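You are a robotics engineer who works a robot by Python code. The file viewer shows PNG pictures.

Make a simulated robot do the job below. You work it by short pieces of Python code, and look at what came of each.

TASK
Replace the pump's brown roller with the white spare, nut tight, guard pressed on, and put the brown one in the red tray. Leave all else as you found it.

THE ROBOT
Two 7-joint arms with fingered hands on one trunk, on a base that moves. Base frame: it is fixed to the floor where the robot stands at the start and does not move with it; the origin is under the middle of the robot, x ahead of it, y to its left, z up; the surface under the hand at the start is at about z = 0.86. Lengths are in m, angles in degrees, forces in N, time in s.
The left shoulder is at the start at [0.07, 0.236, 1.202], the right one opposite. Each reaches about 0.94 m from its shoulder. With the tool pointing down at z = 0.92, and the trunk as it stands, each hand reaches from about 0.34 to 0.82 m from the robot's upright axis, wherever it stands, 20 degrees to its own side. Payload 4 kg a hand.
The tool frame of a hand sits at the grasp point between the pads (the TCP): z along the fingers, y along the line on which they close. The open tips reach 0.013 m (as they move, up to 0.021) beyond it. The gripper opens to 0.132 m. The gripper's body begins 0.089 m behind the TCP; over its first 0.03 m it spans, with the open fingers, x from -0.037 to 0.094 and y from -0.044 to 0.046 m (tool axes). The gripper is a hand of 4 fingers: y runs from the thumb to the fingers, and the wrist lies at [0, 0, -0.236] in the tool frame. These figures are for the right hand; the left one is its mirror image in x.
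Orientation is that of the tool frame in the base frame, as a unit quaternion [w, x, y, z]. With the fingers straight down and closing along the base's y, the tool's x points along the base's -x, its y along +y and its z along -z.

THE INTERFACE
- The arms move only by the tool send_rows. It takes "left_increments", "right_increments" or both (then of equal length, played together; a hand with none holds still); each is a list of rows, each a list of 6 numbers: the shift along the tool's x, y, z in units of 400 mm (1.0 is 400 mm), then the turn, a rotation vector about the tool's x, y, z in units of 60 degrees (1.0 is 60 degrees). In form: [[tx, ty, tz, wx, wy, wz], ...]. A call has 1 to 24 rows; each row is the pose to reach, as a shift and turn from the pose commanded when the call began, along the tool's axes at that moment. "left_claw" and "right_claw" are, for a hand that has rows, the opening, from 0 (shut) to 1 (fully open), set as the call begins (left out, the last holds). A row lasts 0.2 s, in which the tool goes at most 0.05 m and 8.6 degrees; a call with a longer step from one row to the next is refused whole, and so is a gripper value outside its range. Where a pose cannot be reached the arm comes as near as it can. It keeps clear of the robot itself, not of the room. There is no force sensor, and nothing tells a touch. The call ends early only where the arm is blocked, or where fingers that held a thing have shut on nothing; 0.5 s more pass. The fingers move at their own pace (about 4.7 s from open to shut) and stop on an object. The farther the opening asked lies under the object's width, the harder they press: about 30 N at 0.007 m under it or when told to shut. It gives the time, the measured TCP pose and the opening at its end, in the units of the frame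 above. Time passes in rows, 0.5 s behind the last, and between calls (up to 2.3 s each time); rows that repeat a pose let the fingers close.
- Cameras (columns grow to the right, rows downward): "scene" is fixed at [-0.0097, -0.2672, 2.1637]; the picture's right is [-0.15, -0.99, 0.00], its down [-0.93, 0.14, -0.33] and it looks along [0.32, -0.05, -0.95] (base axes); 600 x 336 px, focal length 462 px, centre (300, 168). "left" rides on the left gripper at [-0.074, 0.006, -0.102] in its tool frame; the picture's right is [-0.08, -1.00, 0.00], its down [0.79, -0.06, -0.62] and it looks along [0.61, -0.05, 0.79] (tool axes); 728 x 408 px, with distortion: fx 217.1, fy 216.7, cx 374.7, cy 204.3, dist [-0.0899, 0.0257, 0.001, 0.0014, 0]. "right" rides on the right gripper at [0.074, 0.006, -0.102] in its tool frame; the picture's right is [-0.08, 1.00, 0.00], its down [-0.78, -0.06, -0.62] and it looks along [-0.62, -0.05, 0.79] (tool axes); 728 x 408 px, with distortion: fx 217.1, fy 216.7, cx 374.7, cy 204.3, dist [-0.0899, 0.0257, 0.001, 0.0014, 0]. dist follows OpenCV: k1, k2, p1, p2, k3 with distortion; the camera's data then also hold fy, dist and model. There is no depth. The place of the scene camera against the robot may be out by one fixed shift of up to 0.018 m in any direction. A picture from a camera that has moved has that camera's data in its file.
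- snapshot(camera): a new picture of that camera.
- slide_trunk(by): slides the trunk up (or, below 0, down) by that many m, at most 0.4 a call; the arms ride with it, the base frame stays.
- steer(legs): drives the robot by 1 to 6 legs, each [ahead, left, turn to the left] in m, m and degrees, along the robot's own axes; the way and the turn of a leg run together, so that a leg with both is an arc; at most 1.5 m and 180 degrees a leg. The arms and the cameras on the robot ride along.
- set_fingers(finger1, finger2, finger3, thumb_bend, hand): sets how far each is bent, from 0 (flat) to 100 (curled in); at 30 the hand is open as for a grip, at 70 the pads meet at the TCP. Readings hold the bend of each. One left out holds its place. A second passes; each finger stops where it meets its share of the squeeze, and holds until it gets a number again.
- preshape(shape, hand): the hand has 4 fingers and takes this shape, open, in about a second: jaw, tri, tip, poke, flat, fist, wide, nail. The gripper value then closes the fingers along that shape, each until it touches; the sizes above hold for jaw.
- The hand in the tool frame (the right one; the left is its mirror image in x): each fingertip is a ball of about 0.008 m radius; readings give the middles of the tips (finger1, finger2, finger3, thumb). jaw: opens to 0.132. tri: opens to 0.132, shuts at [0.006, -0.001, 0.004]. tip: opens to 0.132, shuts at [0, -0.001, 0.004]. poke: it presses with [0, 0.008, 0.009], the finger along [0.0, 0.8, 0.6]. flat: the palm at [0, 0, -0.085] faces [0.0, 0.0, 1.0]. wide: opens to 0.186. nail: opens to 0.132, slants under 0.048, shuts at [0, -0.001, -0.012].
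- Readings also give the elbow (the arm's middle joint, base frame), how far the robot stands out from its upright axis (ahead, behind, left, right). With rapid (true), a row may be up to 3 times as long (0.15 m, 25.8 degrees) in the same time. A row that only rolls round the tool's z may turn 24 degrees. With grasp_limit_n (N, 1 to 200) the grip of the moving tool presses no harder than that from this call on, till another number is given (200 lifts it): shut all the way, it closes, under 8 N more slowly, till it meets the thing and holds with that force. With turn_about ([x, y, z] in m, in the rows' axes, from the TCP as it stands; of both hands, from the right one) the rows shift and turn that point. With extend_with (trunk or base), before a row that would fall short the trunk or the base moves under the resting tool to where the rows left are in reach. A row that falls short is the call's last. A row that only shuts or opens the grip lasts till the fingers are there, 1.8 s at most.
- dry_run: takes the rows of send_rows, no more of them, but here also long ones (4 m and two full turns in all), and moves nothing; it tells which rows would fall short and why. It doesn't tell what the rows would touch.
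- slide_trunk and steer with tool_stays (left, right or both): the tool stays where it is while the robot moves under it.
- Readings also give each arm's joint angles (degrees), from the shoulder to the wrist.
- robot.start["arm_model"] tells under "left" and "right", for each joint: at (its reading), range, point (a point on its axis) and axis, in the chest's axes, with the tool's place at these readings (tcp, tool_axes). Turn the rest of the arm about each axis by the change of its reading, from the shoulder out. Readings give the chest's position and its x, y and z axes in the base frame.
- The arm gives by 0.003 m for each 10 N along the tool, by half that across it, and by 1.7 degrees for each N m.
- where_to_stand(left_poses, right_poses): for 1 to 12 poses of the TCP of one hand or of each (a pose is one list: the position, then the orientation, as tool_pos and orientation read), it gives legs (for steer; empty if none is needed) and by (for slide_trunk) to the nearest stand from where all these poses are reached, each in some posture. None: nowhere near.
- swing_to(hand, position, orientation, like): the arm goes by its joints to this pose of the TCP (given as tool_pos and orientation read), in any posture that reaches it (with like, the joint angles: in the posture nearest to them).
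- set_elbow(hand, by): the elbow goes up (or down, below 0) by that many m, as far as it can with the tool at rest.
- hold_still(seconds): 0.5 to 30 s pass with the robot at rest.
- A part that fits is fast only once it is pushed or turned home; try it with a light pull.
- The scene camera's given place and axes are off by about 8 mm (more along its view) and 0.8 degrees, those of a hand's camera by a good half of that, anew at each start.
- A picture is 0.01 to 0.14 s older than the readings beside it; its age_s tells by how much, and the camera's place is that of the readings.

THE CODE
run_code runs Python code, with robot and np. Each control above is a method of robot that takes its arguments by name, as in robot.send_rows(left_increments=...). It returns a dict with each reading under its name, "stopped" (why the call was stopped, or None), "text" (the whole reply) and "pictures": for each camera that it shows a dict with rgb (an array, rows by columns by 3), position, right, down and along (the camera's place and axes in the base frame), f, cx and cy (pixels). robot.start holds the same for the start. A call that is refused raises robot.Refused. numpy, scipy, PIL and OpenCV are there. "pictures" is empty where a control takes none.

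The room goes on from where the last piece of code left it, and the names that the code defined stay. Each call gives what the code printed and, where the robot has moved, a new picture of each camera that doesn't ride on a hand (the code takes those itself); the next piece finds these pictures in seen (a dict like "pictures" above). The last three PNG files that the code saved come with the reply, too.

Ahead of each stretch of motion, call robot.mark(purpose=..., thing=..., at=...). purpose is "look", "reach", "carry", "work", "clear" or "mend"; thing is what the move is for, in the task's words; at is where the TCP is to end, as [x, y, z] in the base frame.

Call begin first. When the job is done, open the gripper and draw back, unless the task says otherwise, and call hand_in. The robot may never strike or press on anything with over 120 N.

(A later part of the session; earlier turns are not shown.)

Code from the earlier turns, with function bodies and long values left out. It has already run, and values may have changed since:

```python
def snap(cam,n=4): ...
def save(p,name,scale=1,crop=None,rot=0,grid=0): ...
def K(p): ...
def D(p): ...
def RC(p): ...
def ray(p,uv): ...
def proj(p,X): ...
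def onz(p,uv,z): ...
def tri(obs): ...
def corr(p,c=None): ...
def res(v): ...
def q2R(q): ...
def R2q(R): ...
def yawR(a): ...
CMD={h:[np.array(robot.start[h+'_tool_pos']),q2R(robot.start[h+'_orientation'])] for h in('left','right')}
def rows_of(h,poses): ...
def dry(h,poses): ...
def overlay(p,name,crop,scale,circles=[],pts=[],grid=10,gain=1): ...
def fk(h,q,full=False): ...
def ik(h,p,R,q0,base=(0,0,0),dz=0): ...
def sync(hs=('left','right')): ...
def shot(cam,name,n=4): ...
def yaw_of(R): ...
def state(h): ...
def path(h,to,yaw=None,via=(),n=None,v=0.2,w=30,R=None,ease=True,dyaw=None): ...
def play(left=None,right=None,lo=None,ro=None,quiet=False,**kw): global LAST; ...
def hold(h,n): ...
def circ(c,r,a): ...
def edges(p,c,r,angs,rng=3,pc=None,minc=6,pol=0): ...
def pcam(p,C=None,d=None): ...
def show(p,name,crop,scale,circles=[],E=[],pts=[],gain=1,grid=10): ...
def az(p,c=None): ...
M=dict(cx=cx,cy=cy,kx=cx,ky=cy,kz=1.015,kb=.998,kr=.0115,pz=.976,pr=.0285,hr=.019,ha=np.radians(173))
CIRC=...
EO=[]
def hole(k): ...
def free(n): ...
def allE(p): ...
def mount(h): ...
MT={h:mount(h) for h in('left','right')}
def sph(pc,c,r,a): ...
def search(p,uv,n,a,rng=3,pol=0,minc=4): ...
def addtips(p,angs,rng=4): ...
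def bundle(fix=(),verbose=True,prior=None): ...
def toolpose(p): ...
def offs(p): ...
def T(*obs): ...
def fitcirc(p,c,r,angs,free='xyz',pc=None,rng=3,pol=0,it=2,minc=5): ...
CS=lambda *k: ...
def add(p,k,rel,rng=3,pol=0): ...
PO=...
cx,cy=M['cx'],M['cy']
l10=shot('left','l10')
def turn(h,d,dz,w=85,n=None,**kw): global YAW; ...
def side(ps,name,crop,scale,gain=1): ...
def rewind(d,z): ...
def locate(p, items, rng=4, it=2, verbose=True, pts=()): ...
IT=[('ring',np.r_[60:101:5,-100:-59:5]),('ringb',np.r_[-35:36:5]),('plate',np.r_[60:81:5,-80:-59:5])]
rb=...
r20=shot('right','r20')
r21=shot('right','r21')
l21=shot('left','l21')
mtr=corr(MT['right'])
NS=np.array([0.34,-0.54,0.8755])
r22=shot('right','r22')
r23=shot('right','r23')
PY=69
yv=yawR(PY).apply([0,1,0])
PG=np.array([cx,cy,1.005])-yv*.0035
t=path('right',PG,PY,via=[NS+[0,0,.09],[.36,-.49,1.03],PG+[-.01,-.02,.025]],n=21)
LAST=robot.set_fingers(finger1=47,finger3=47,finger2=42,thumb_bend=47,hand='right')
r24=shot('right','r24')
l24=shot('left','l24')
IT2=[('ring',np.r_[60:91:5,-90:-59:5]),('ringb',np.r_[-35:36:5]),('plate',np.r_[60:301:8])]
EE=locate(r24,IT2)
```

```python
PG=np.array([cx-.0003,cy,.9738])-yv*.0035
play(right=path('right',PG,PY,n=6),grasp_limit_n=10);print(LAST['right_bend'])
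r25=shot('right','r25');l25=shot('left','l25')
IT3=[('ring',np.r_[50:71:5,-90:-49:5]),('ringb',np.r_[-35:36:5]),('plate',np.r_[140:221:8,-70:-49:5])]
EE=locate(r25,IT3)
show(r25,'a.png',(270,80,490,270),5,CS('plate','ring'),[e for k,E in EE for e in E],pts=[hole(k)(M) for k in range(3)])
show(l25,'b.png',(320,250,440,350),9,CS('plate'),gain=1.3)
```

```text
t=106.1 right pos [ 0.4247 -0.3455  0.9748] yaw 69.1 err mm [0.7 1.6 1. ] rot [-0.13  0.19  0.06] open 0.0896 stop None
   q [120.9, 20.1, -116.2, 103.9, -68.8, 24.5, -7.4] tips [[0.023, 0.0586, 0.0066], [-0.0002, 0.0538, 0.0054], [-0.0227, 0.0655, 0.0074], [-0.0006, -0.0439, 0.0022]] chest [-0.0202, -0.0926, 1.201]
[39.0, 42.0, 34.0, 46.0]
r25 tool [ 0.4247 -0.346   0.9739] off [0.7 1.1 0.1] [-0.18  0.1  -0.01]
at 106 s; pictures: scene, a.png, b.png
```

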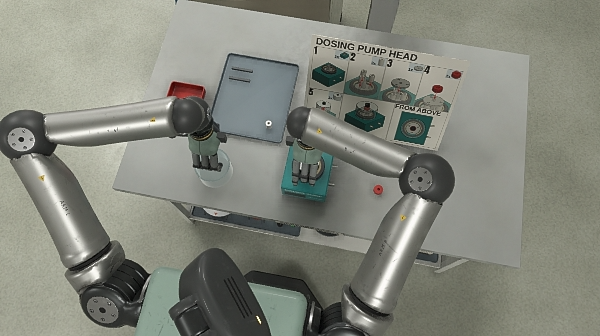

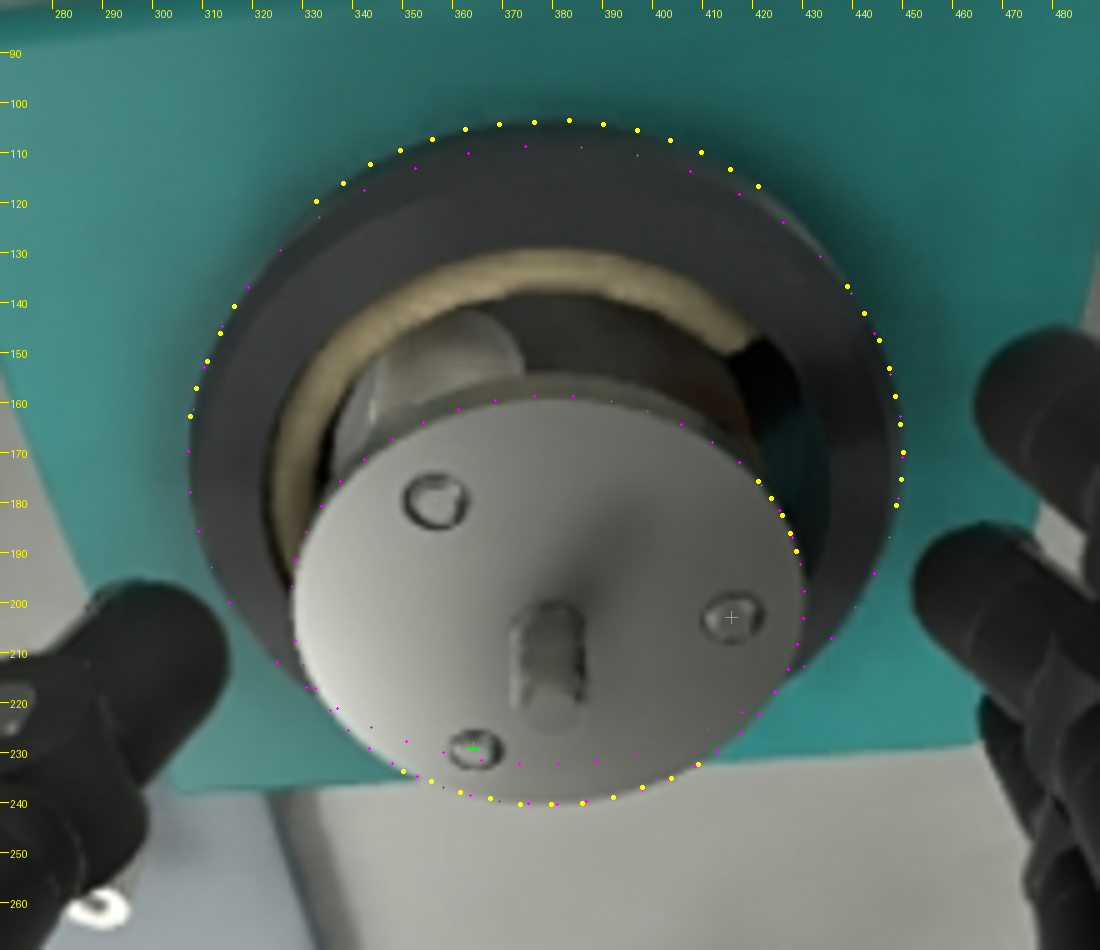

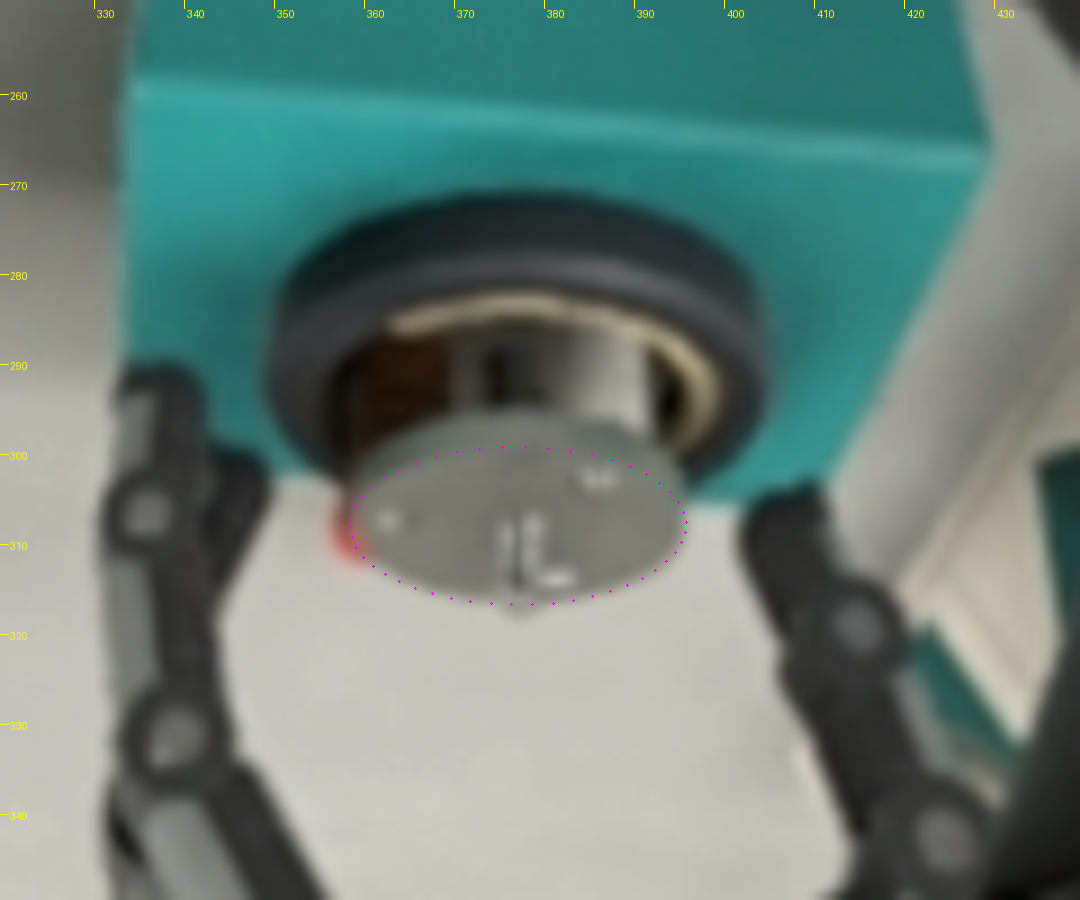

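```python
play(right=path('right',PG+[-.0004,-.0010,.0002],PY,n=3),grasp_limit_n=15);print(LAST['right_bend'])
LAST=robot.set_fingers(finger1=61,finger3=61,thumb_bend=59,hand='right');state('right');print(LAST['right_bend'])
for i in range(3):
    tp=np.array(LAST['right_fingertips'])
    if max(tp[0,1],tp[2,1])<.0335: break
    LAST=robot.hold_still(seconds=0.7);state('right');print(LAST['right_bend'])
r26=shot('right','r26');l26=shot('left','l26')
IT3=[('ring',np.r_[50:71:5,-60:-49:5]),('ringb',np.r_[-35:36:5]),('plate',np.r_[140:201:8])]
EE=locate(r26,IT3)
show(r26,'a.png',(270,80,490,270),5,CS('plate','ring'),[e for k,E in EE for e in E],pts=[hole(k)(M) for k in range(3)])
show(l26,'b.png',(320,250,440,350),9,CS('plate'),gain=1.3)
```

```text
t=107.2 right pos [ 0.4226 -0.3477  0.9725] yaw 69.1 err mm [-1.   0.4 -1.5] rot [-0.13  0.19  0.06] open 0.0816 stop None
   q [120.9, 20.4, -116.2, 104.1, -68.8, 24.4, -7.5] tips [[0.023, 0.0472, 0.0054], [-0.0002, 0.0538, 0.0054], [-0.0232, 0.0539, 0.0067], [0.0005, -0.0465, 0.0032]] chest [-0.0202, -0.0926, 1.201]
[46.0, 42.0, 42.0, 46.0]
t=108.5 right pos [ 0.426  -0.348   0.9741] yaw 69.1 err mm [2.4 0.1 0.1] rot [-0.06  0.09  0.06] open 0.0502 stop None
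   q [121.0, 20.4, -116.2, 104.1, -68.9, 24.3, -7.4] tips [[0.0231, 0.0308, 0.0059], [-0.0002, 0.0538, 0.0054], [-0.0228, 0.0333, 0.0076], [0.0008, -0.0299, 0.004]] chest [-0.0197, -0.0929, 1.201]
[56.0, 42.0, 55.0, 59.0]
r26 tool [ 0.4253 -0.3483  0.9736] off [ 1.7 -0.1 -0.4] [-0.21  0.1   0.03]
at 108 s; pictures: scene, a.png, b.png
```

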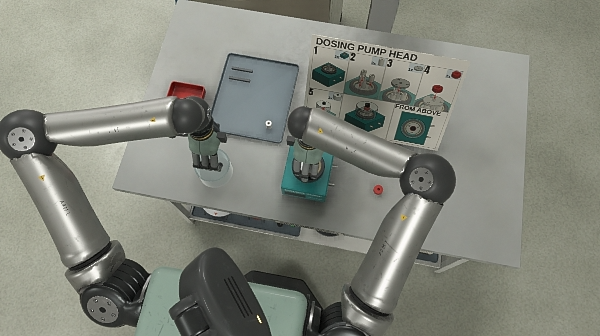

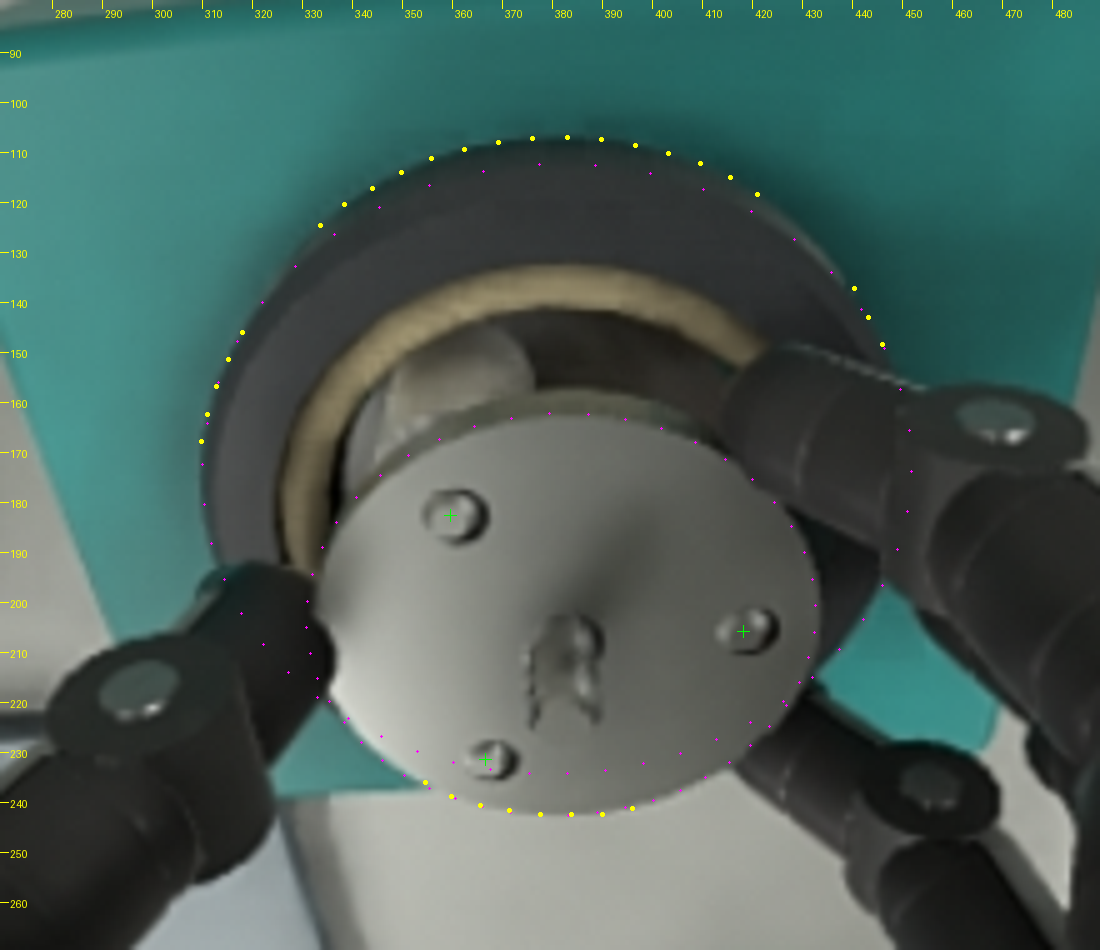

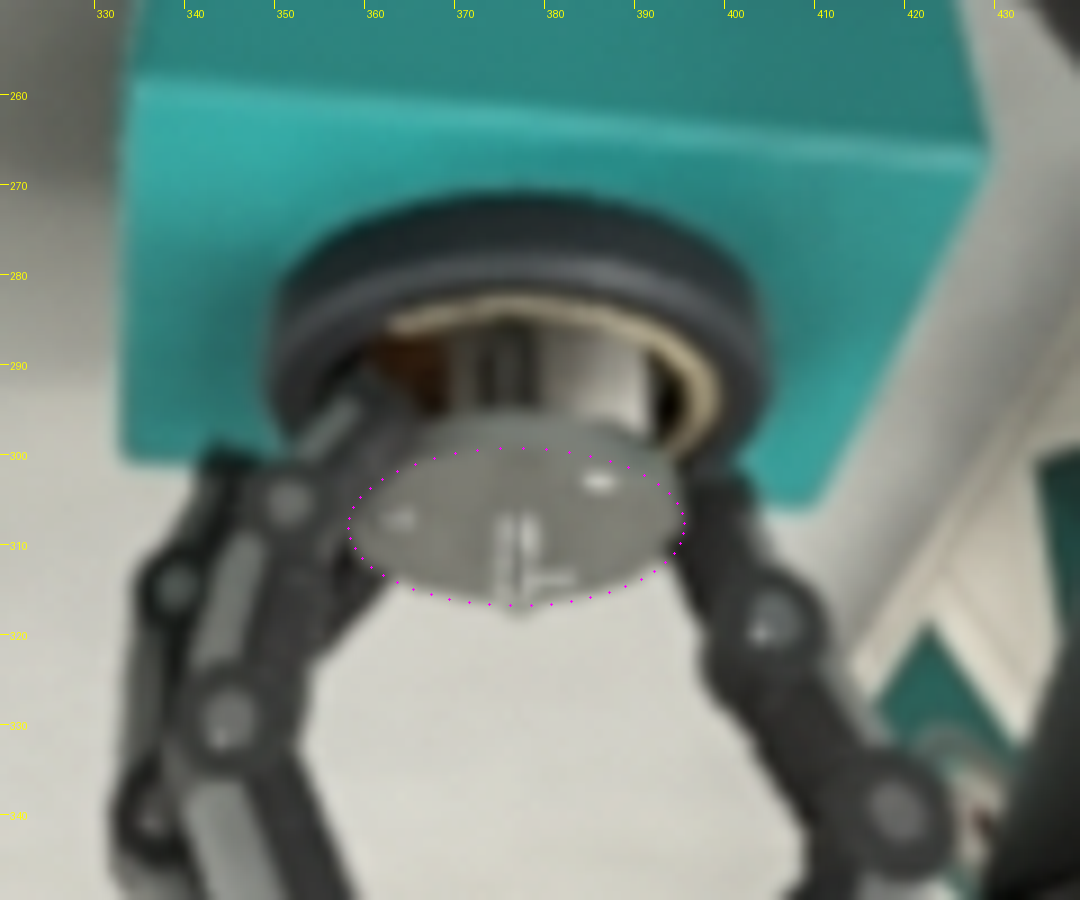

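```python
PG=CMD['right'][0].copy()
robot.mark(purpose='carry',thing="the plate over the rollers",at=[.33,-.58,1.03])
play(right=[(PG+[.0004,-.0001,0],yawR(PY)),(PG+[.0007,-.0002,0.0003],yawR(PY)),(PG+[.0007,-.0002,.001],yawR(PY)),(PG+[.0007,-.0002,.002],yawR(PY)),(PG+[.0007,-.0002,.003],yawR(PY))]);print(LAST['right_bend'])
r27=shot('right','r27');l27=shot('left','l27')
IT4=[('ring',np.r_[45:71:4,-60:-44:4]),('ringb',np.r_[-35:36:5])]
EE=locate(r27,IT4)
show(r27,'a.png',(270,80,490,270),5,CS('plate','ring'),[e for k,E in EE for e in E],pts=[hole(k)(M) for k in range(3)])
show(l27,'b.png',(320,250,440,350),9,CS('plate'),gain=1.3)
```

```text
t=109.8 right pos [ 0.4248 -0.3483  0.9764] yaw 69.1 err mm [ 0.5  0.  -0.6] rot [-0.06  0.09  0.06] open 0.0499 stop None
   q [121.2, 20.4, -116.1, 104.1, -69.0, 24.5, -7.5] tips [[0.0231, 0.0309, 0.0071], [-0.0002, 0.0538, 0.0054], [-0.0228, 0.0333, 0.0076], [0.0008, -0.0299, 0.004]] chest [-0.0198, -0.0945, 1.2021]
[56.0, 42.0, 55.0, 59.0]
r27 tool [ 0.4255 -0.3486  0.9754] off [ 1.2 -0.3 -1.6] [-0.1   0.03 -0.01]
at 110 s; pictures: scene, a.png, b.png
```

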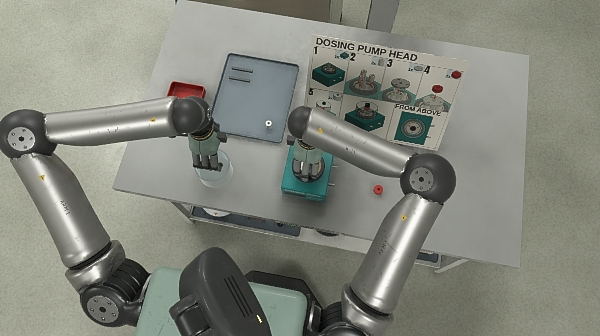

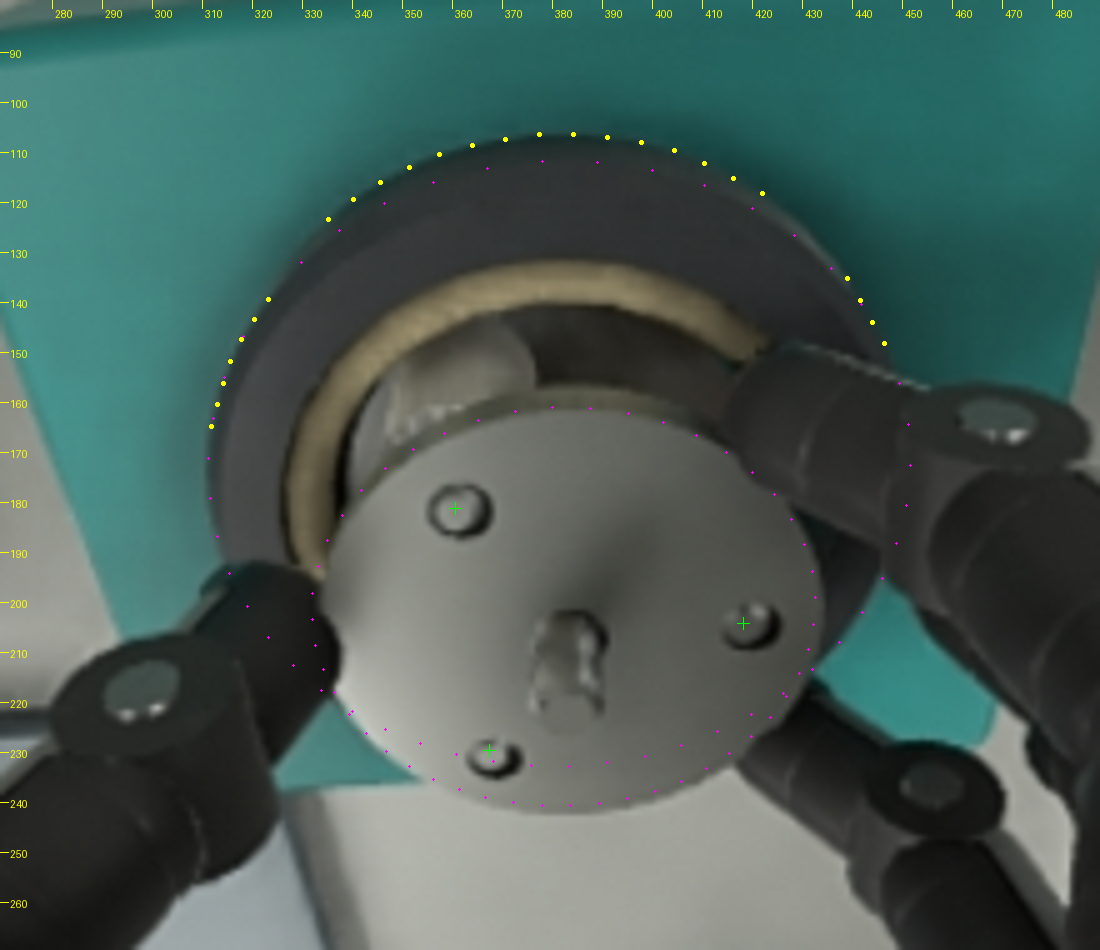

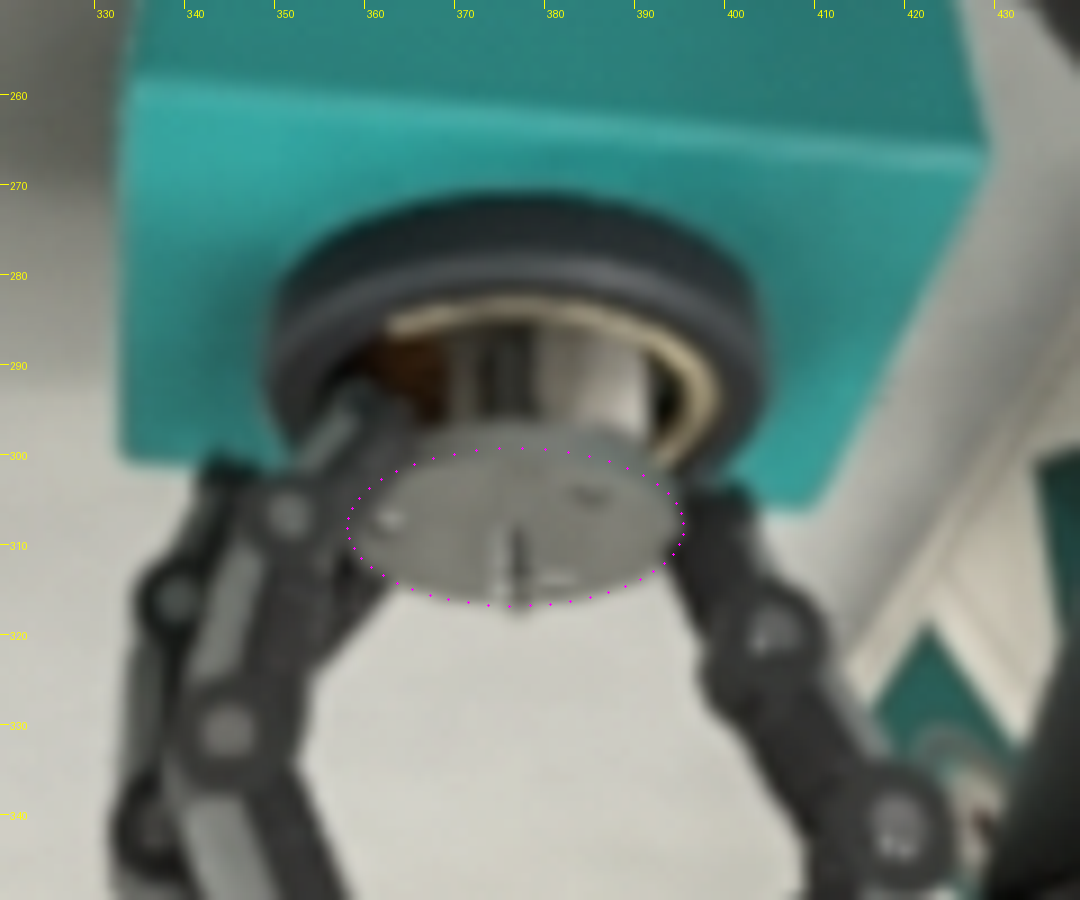

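```python
P1=CMD['right'][0]-yv*.0016
play(right=[(P1+yv*.0006,yawR(PY)),(P1,yawR(PY)),(P1+[0,0,.001],yawR(PY))]);print(LAST['right_bend'])
r28=shot('right','r28');l28=shot('left','l28')
EE=locate(r28,IT4)
show(r28,'a.png',(300,130,460,270),7,CS('plate','ring'),pts=[hole(k)(M) for k in range(3)])
show(l28,'b.png',(320,250,440,350),9,CS('plate'),gain=1.3)
```

```text
t=110.8 right pos [ 0.4266 -0.3486  0.9777] yaw 69.1 err mm [ 0.8  0.3 -0.3] rot [-0.04  0.25  0.13] open 0.0496 stop None
   q [121.2, 20.3, -116.1, 103.6, -69.2, 24.8, -7.8] tips [[0.0229, 0.0317, 0.0067], [-0.0002, 0.0538, 0.0054], [-0.0225, 0.0346, 0.0076], [-0.0001, -0.0291, 0.0047]] chest [-0.0202, -0.0944, 1.2021]
[55.0, 42.0, 54.0, 59.0]
r28 tool [ 0.4262 -0.3486  0.9773] off [ 0.4  0.3 -0.7] [-0.12  0.08  0.03]
at 111 s; pictures: scene, a.png, b.png
```

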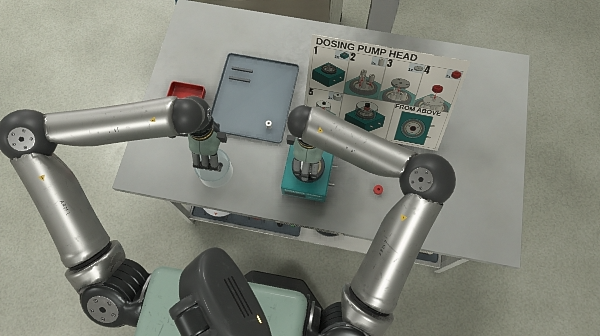

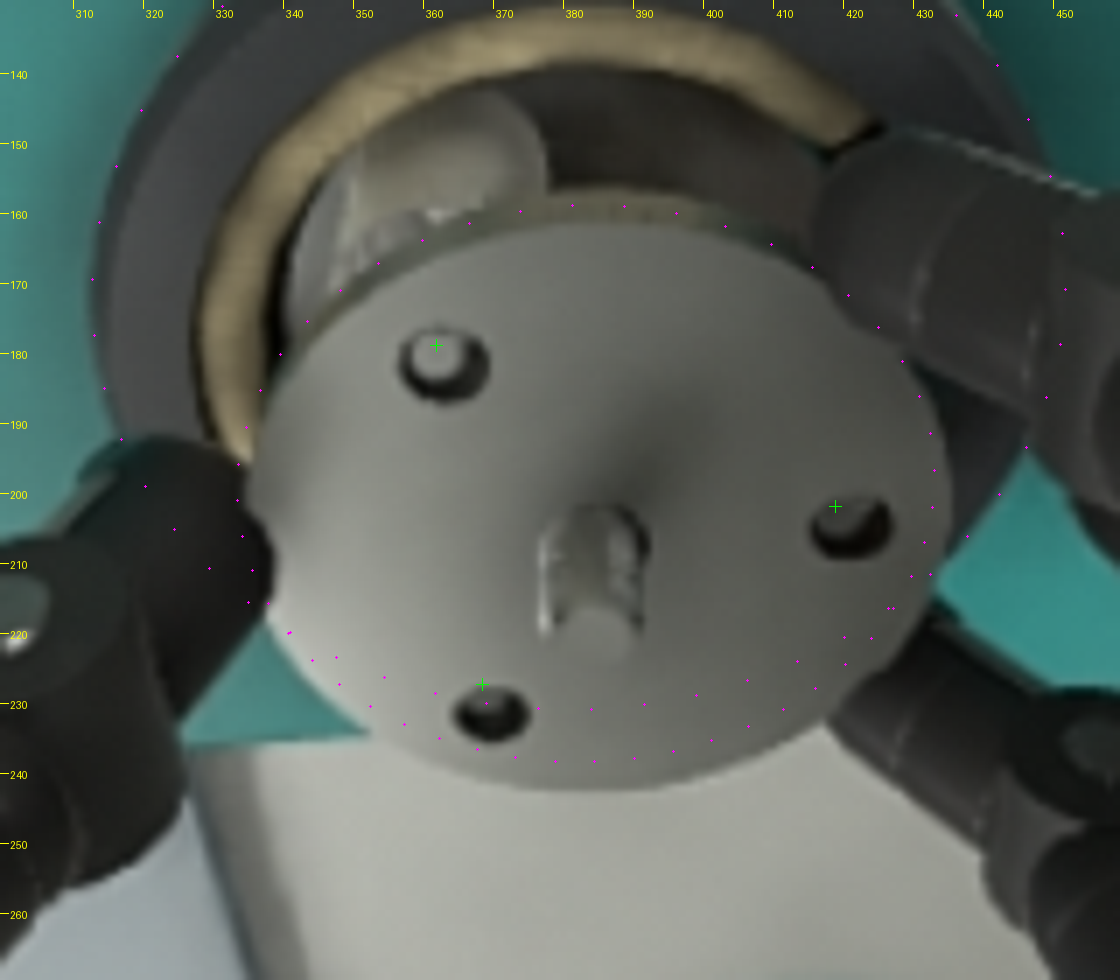

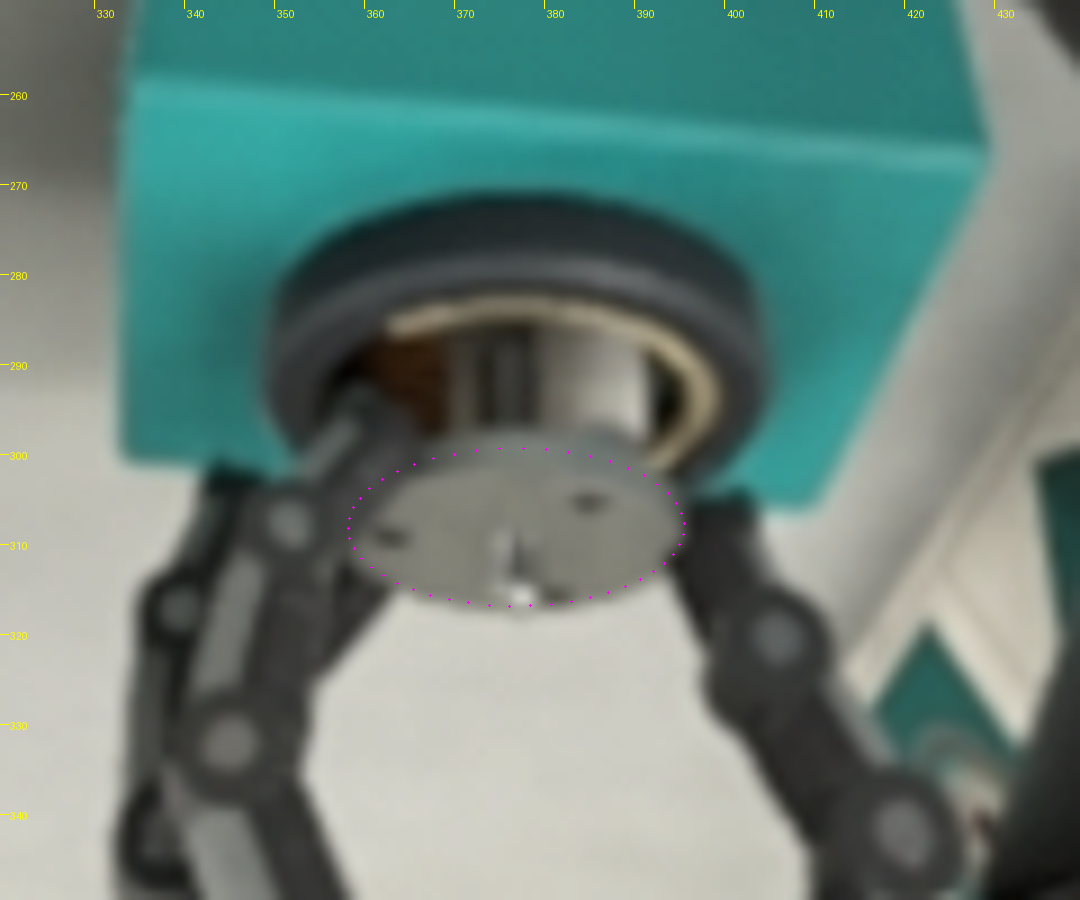

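```python
P2=CMD['right'][0]-yv*.0005
play(right=path('right',[P2[0],P2[1],1.004],PY,via=[P2+[0,0,.002]],n=7));print(LAST['right_bend'])
r29=shot('right','r29');l29=shot('left','l29')
EE=locate(r29,IT4)
show(r29,'a.png',(290,80,470,270),6,CS('ring'),pts=[hole(k)(M) for k in range(3)])
show(l29,'b.png',(320,250,440,360),9,[],gain=1.3)
```

```text
t=112.7 right pos [ 0.4266 -0.3476  1.0036] yaw 69.1 err mm [ 0.4  1.5 -0.4] rot [-0.04  0.25  0.13] open 0.0497 stop None
   q [124.5, 20.0, -115.9, 103.0, -70.1, 28.4, -8.5] tips [[0.0229, 0.0317, 0.0067], [-0.0002, 0.0538, 0.0054], [-0.0225, 0.0346, 0.0076], [0.0, -0.0284, 0.0043]] chest [-0.0205, -0.0926, 1.2018]
[55.0, 42.0, 54.0, 60.0]
r29 tool [ 0.4264 -0.3479  1.0042] off [0.2 1.2 0.2] [-0.2   0.07 -0.  ]
at 113 s; pictures: scene, a.png, b.png
```

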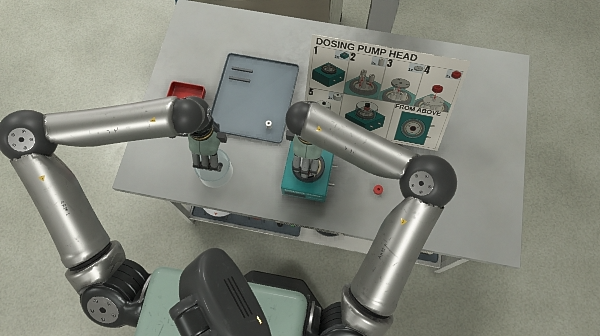

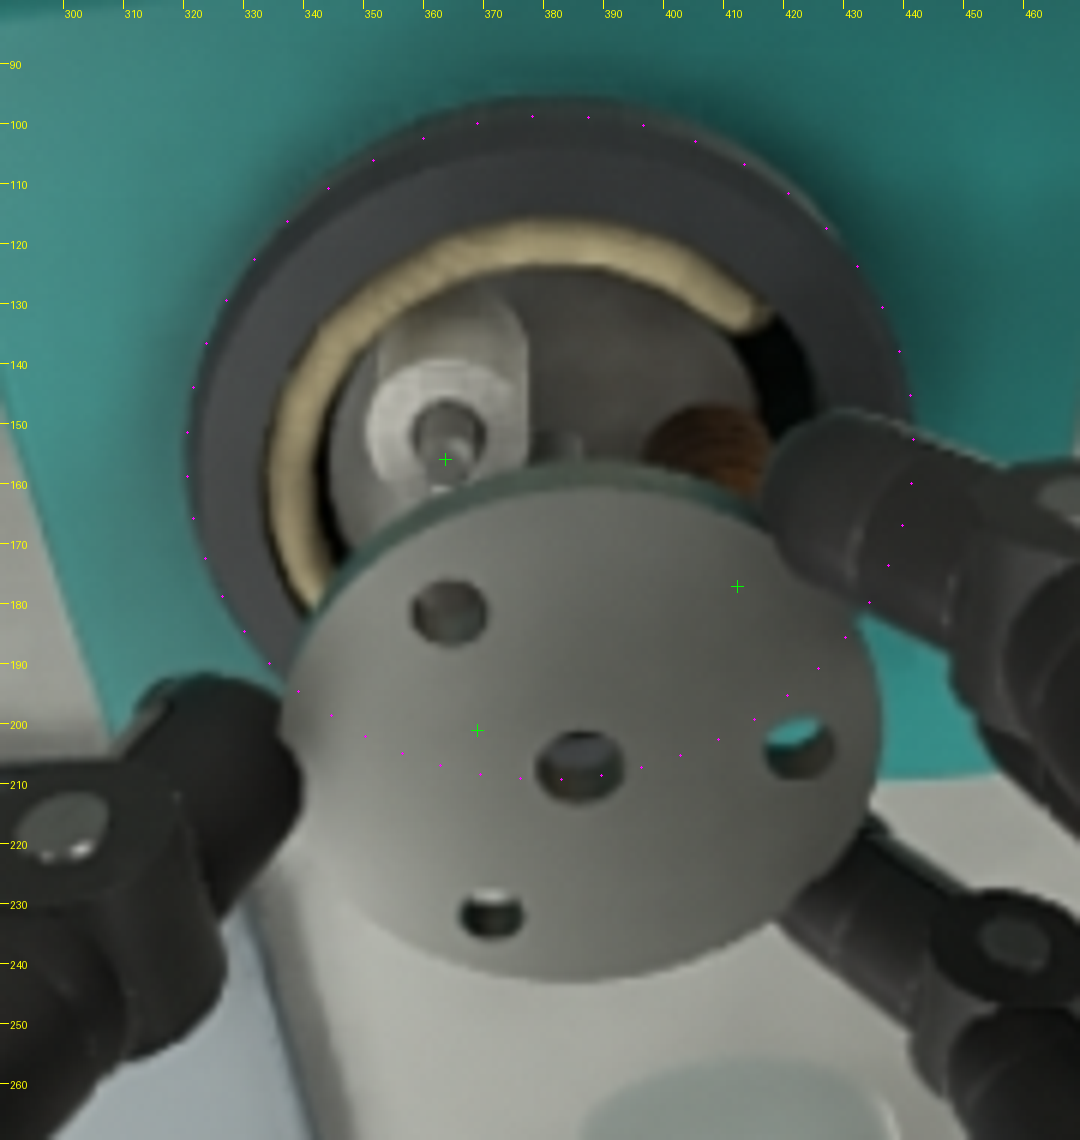

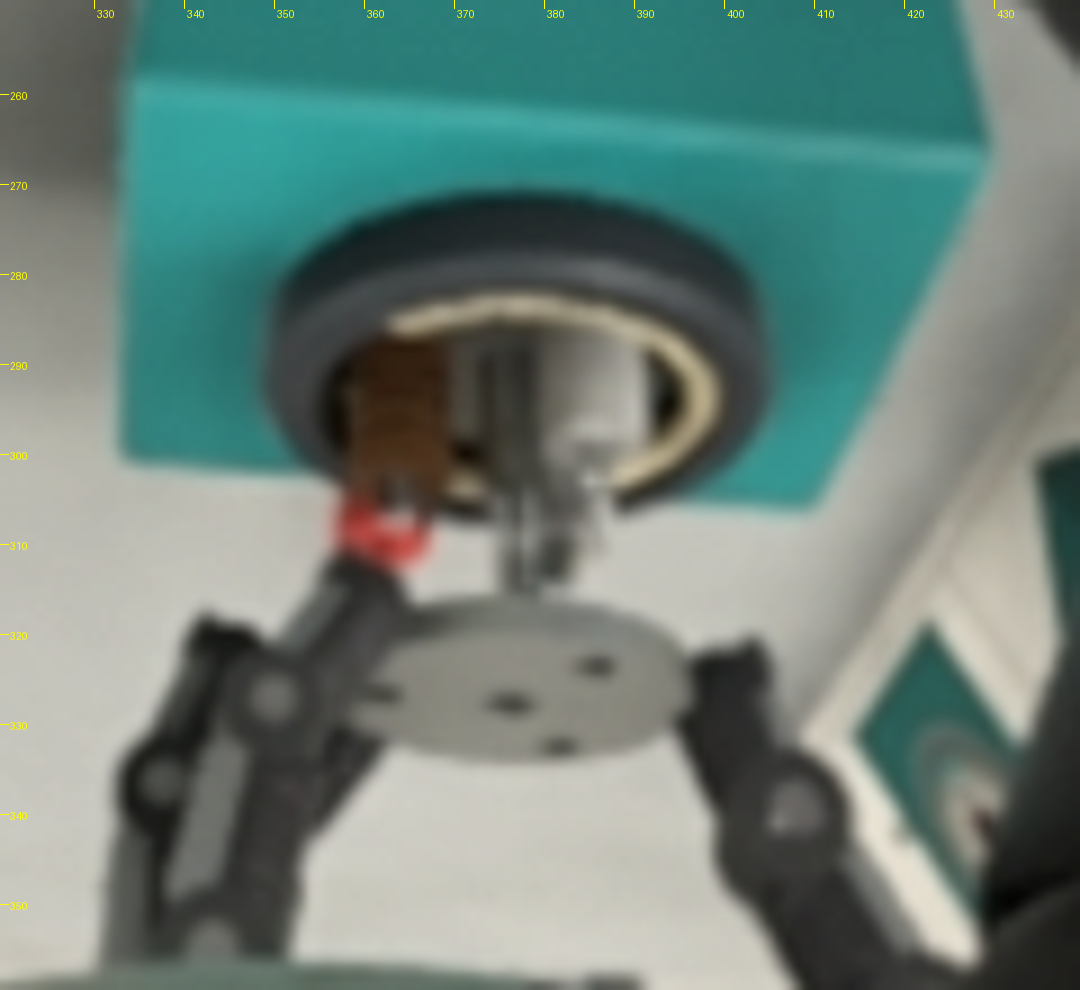

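```python
PIN=hole(0)(M); print(PIN)
RW=np.array([.322,-.548,1.025])
robot.mark(purpose='reach',thing="the brown roller",at=[PIN[0],PIN[1],.964])
LAST=robot.preshape(shape='tip',hand='left')
CMD['left'][0]=CMD['left'][0]+[0,.0015,0]
tl=path('left',[PIN[0],PIN[1],1.008],-21,via=[[PIN[0]+.01,PIN[1]+.035,1.04]],n=17)
tr=path('right',RW,PY,via=[[.415,-.37,1.025]],n=10)
print(robot.dry_run(left_increments=rows_of('left',tl),right_increments=rows_of('right',tr+[tr[-1]]*7))['text'])
play(left=tl,right=tr,lo=0.032)
l30=shot('left','l30');r30=shot('right','r30')
IT5=[('ring',np.r_[45:91:5,-90:-44:5]),('ringb',np.r_[-35:36:5])]
EE=locate(l30,IT5)
show(l30,'a.png',(280,50,470,240),6,CS('ring'),[e for k,E in EE for e in E],pts=[hole(k)(M) for k in range(3)],gain=1.4)
show(r30,'b.png',(290,150,470,370),5,CS('ring'),pts=[hole(k)(M) for k in range(3)],gain=1.3)
```

```text
[ 0.4015 -0.3383  0.9728]
every row is in reach
left fingertips at the last pose, as now bent (base frame): [[0.458, -0.257, 1.014], [0.428, -0.27, 1.002], [0.416, -0.237, 1.016], [0.376, -0.408, 1.003]]
right fingertips at the last pose, as now bent (base frame): [[0.284, -0.557, 1.018], [0.272, -0.527, 1.02], [0.298, -0.513, 1.018], [0.348, -0.557, 1.021]]
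t=117.9 left pos [ 0.4015 -0.339   1.0083] yaw -20.7 err mm [ 0.  -0.7  0.3] rot [ 0.09 -0.13  0.27] open 0.0319 stop None
   q [129.7, -6.3, -118.8, 90.3, -55.9, 38.9, -82.3] tips [[-0.023, 0.0976, -0.0075], [0.0003, 0.0236, 0.0045], [0.0225, 0.0976, -0.0086], [0.0004, -0.0266, 0.0032]] chest [-0.0211, -0.0958, 1.2014]
t=117.9 right pos [ 0.3229 -0.5473  1.0239] yaw 69.2 err mm [ 0.9  0.7 -1.1] rot [0.   0.   0.22] open 0.0497 stop None
   q [136.9, 49.8, -127.8, 112.6, -79.7, 26.2, -33.7] tips [[0.0229, 0.0317, 0.0067], [-0.0002, 0.0538, 0.0054], [-0.0225, 0.0346, 0.0076], [0.0, -0.0284, 0.0043]] chest [-0.0211, -0.0958, 1.2014]
l30 tool [ 0.4029 -0.3401  1.0065] off [ 1.4 -1.8 -1.5] [-0.02 -0.2   0.39]
at 118 s; pictures: scene, a.png, b.png
```

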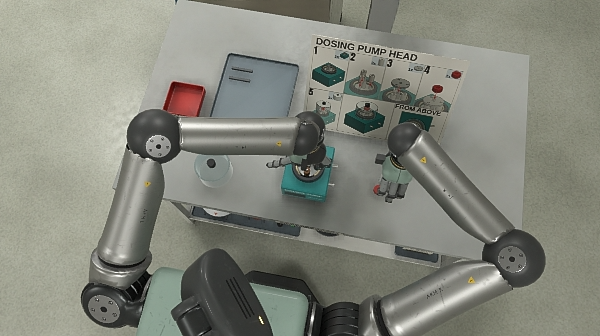

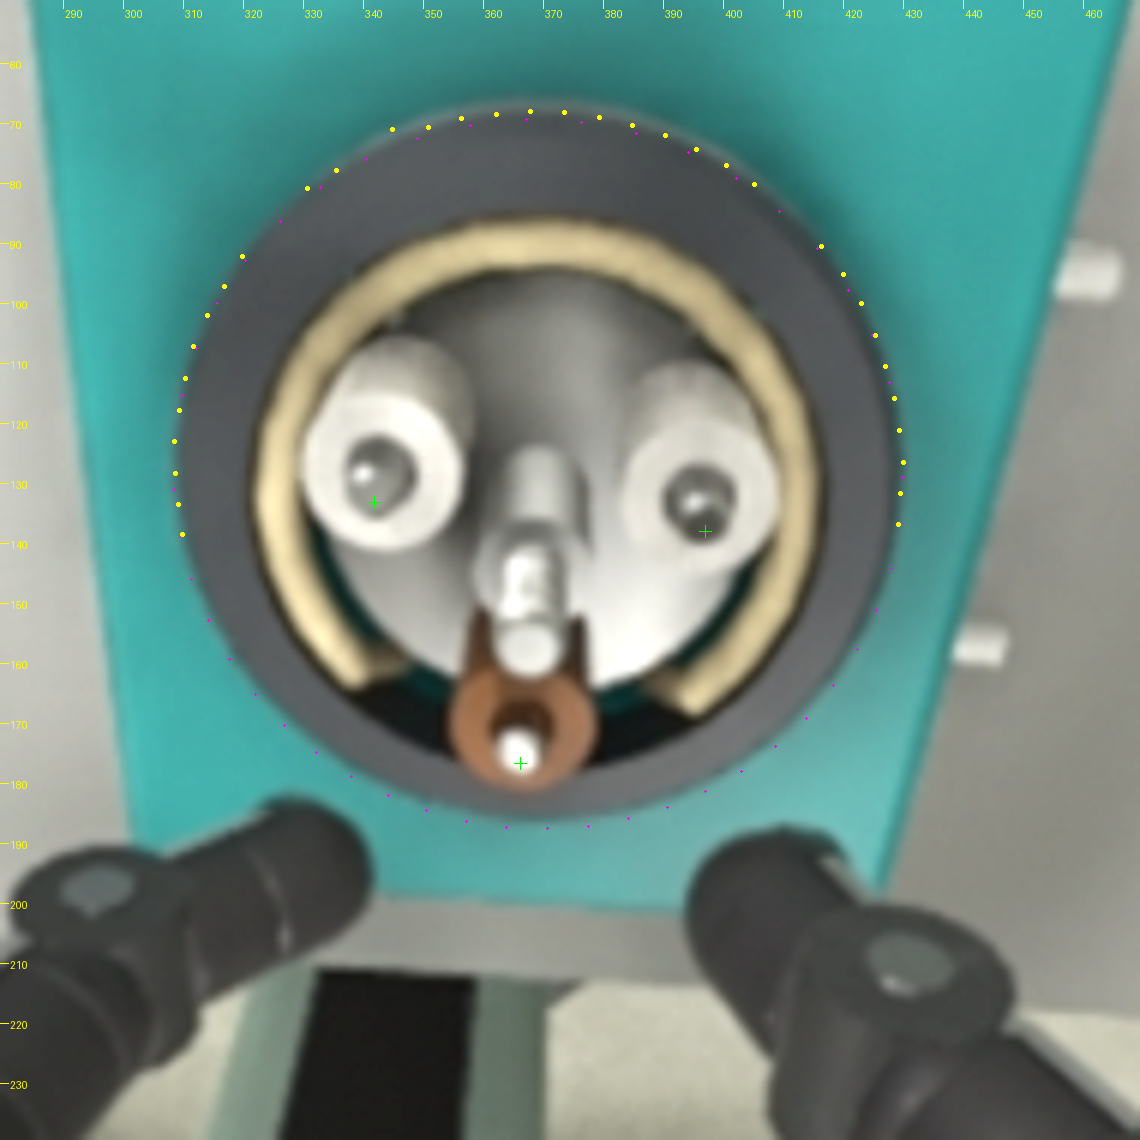

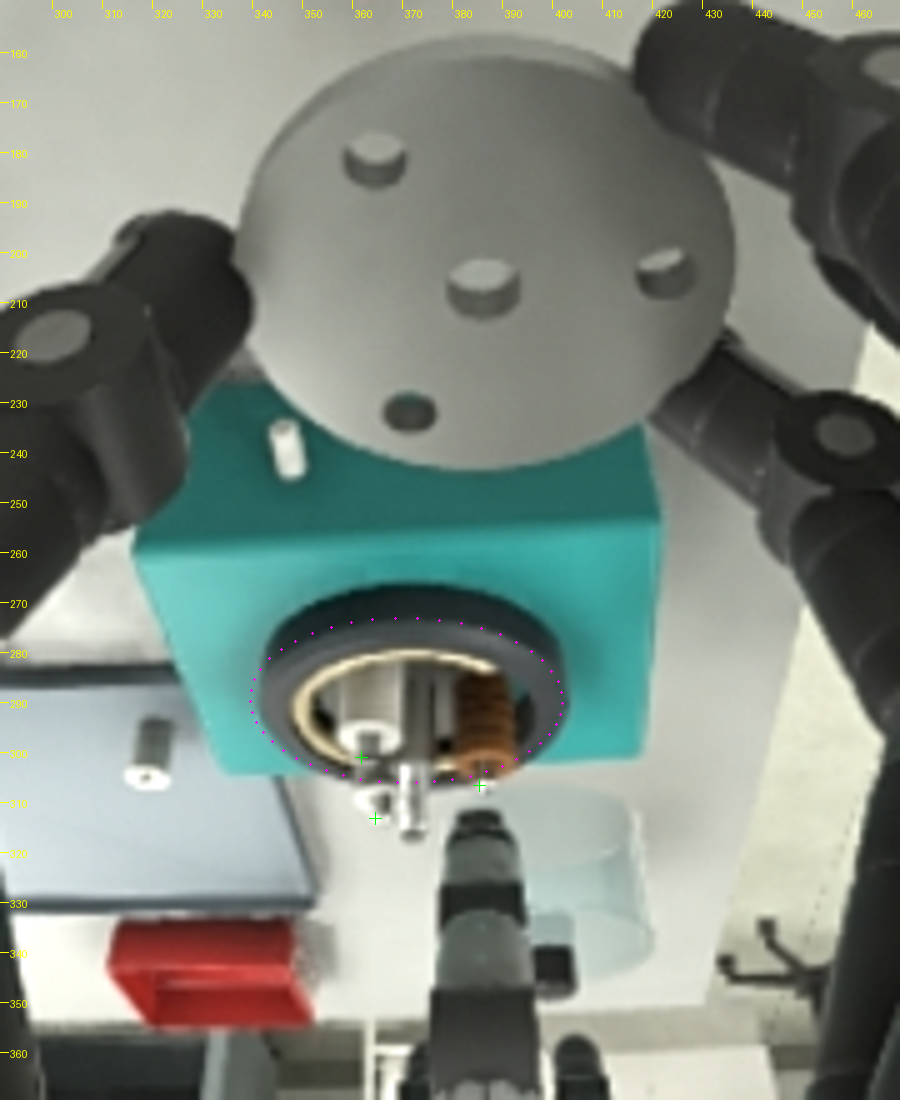

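```python
for k in range(3):
    h=hole(k)(M); M[f'o{k}x'],M[f'o{k}y']=h[:2]
    CIRC[f'o{k}']=(lambda k:lambda m:((m[f'o{k}x'],m[f'o{k}y'],m['oz']),m['orad']))(k)
M.update(oz=.9655,orad=.0088,sz=.9868)
EE=locate(l30,[('ring',np.r_[50:161:5,-160:-49:5])])
EO+=[(l30,k,E) for k,E in EE]
EE=locate(r30,[('ringb',np.r_[-70:71:7]),('ring',np.r_[95:131:6,-130:-94:6])])
EO+=[(r30,k,E) for k,E in EE]
EO+=[(r24,k,E) for k,E in locate(r24,IT2)]+[(r29,k,E) for k,E in locate(r29,IT4)]
add(l30,'o0',np.r_[80:281:12]);add(l30,'o2',np.r_[70:291:12],pol=-1);add(l30,'o1',np.r_[-100:101:12],pol=-1)
add(r29,'o1',np.r_[-110:61:12],pol=-1);add(r30,'o0',np.r_[100:151:10,-150:-99:10]);add(r30,'o1',np.r_[-60:151:15],pol=-1)
st=lambda m:np.array([m['cx'],m['cy'],m['sz']])
PO+=[(l30,st,(367.5,157.2),.5),(r30,st,(372.3,316),.7),(r24,st,(379.4,189.7),.5),(r30,free('sp'),(319.2,304.8),.5)]
addtips(l30,[None,range(-50,61,10),None])
bundle(verbose=False)
print(offs(l30),toolpose(l30)[0],offs(r30))
show(l30,'a.png',(300,60,440,200),8,CS('ring','o0','o1','o2'),allE(l30),pts=[hole(k)(M) for k in range(3)],gain=1.2)
show(r30,'b.png',(305,255,415,335),11,CS('ring','o0','o1','o2'),allE(r30),pts=[hole(k)(M) for k in range(3)],gain=1.2)
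print([hole(k)(M) for k in range(3)])
```

```text
l30 tool [ 0.4023 -0.3399  1.0074] off [ 0.8 -1.6 -0.6] [ 0.06 -0.13  0.39]
r30 tool [ 0.3212 -0.5456  1.0251] off [-0.8  2.4  0.1] [-0.07  0.18 -0.07]
r24 tool [ 0.4248 -0.3467  1.0048] off [ 0.5  0.4 -0.2] [-0.08  0.26 -0.01]
r29 tool [ 0.4264 -0.3479  1.0042] off [0.2 1.2 0.2] [-0.2   0.07 -0.  ]

cost 102.85528377286052 {'cx': (0.4207, 0.0003), 'cy': (-0.3455, 0.0003), 'kx': (0.4206, 0.0003), 'ky': (-0.3455, 0.0003), 'kz': (1.0139, 0.0005), 'kb': (0.9966, 0.0005), 'kr': (0.0115, 0.0001), 'pz': (0.9732, 0.0005), 'pr': (0.0291, 0.0001), 'hr': (0.0209, 0.0002), 'ha': (2.772, 0.0081), 'spx': (0.5961, 0.0006), 'spy': (-0.2534, 0.0006), 'spz': (0.89, 0.0008), 'fr': (0.0077, 0.0002), 'nz': (0.988, 0.0005), 'nr': (0.0135, 0.0002), 'rz': (0.9486, 0.0007), 'rr': (0.0468, 0.0002), 'tz': (0.9358, 0.0005), 'iz': (0.9485, 0.1), 'ir': (0.0357, 0.1), 'o0x': (0.4013, 0.0004), 'o0y': (-0.338, 0.0004), 'o1x': (0.424, 0.0003), 'o1y': (-0.3661, 0.0003), 'o2x': (0.4369, 0.0004), 'o2y': (-0.3323, 0.0003), 'oz': (0.9665, 0.0005), 'orad': (0.0091, 0.0001), 'sz': (0.9865, 0.0006)}
scene [-0.0042 -0.0037 -0.0008] [ 0.2713 -0.2092  0.3082]
left [ 0.0052 -0.0016 -0.0063] [ 0.0568  0.095  -0.2324]
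right [ 0.0023 -0.0053  0.0019] [ 0.1709 -0.2663  0.2191]
(array([ 0.3, -1.1, -0.3]), array([ 0.06, -0.1 ,  0.38])) [ 0.4018 -0.3395  1.0077] (array([-1.4,  2.7,  0.5]), array([-0.02,  0.14, -0.02]))
[array([ 0.4011, -0.338 ,  0.9732]), array([ 0.4239, -0.3662,  0.9732]), array([ 0.437 , -0.3324,  0.9732])]
at 118 s; pictures: a.png, b.png
```

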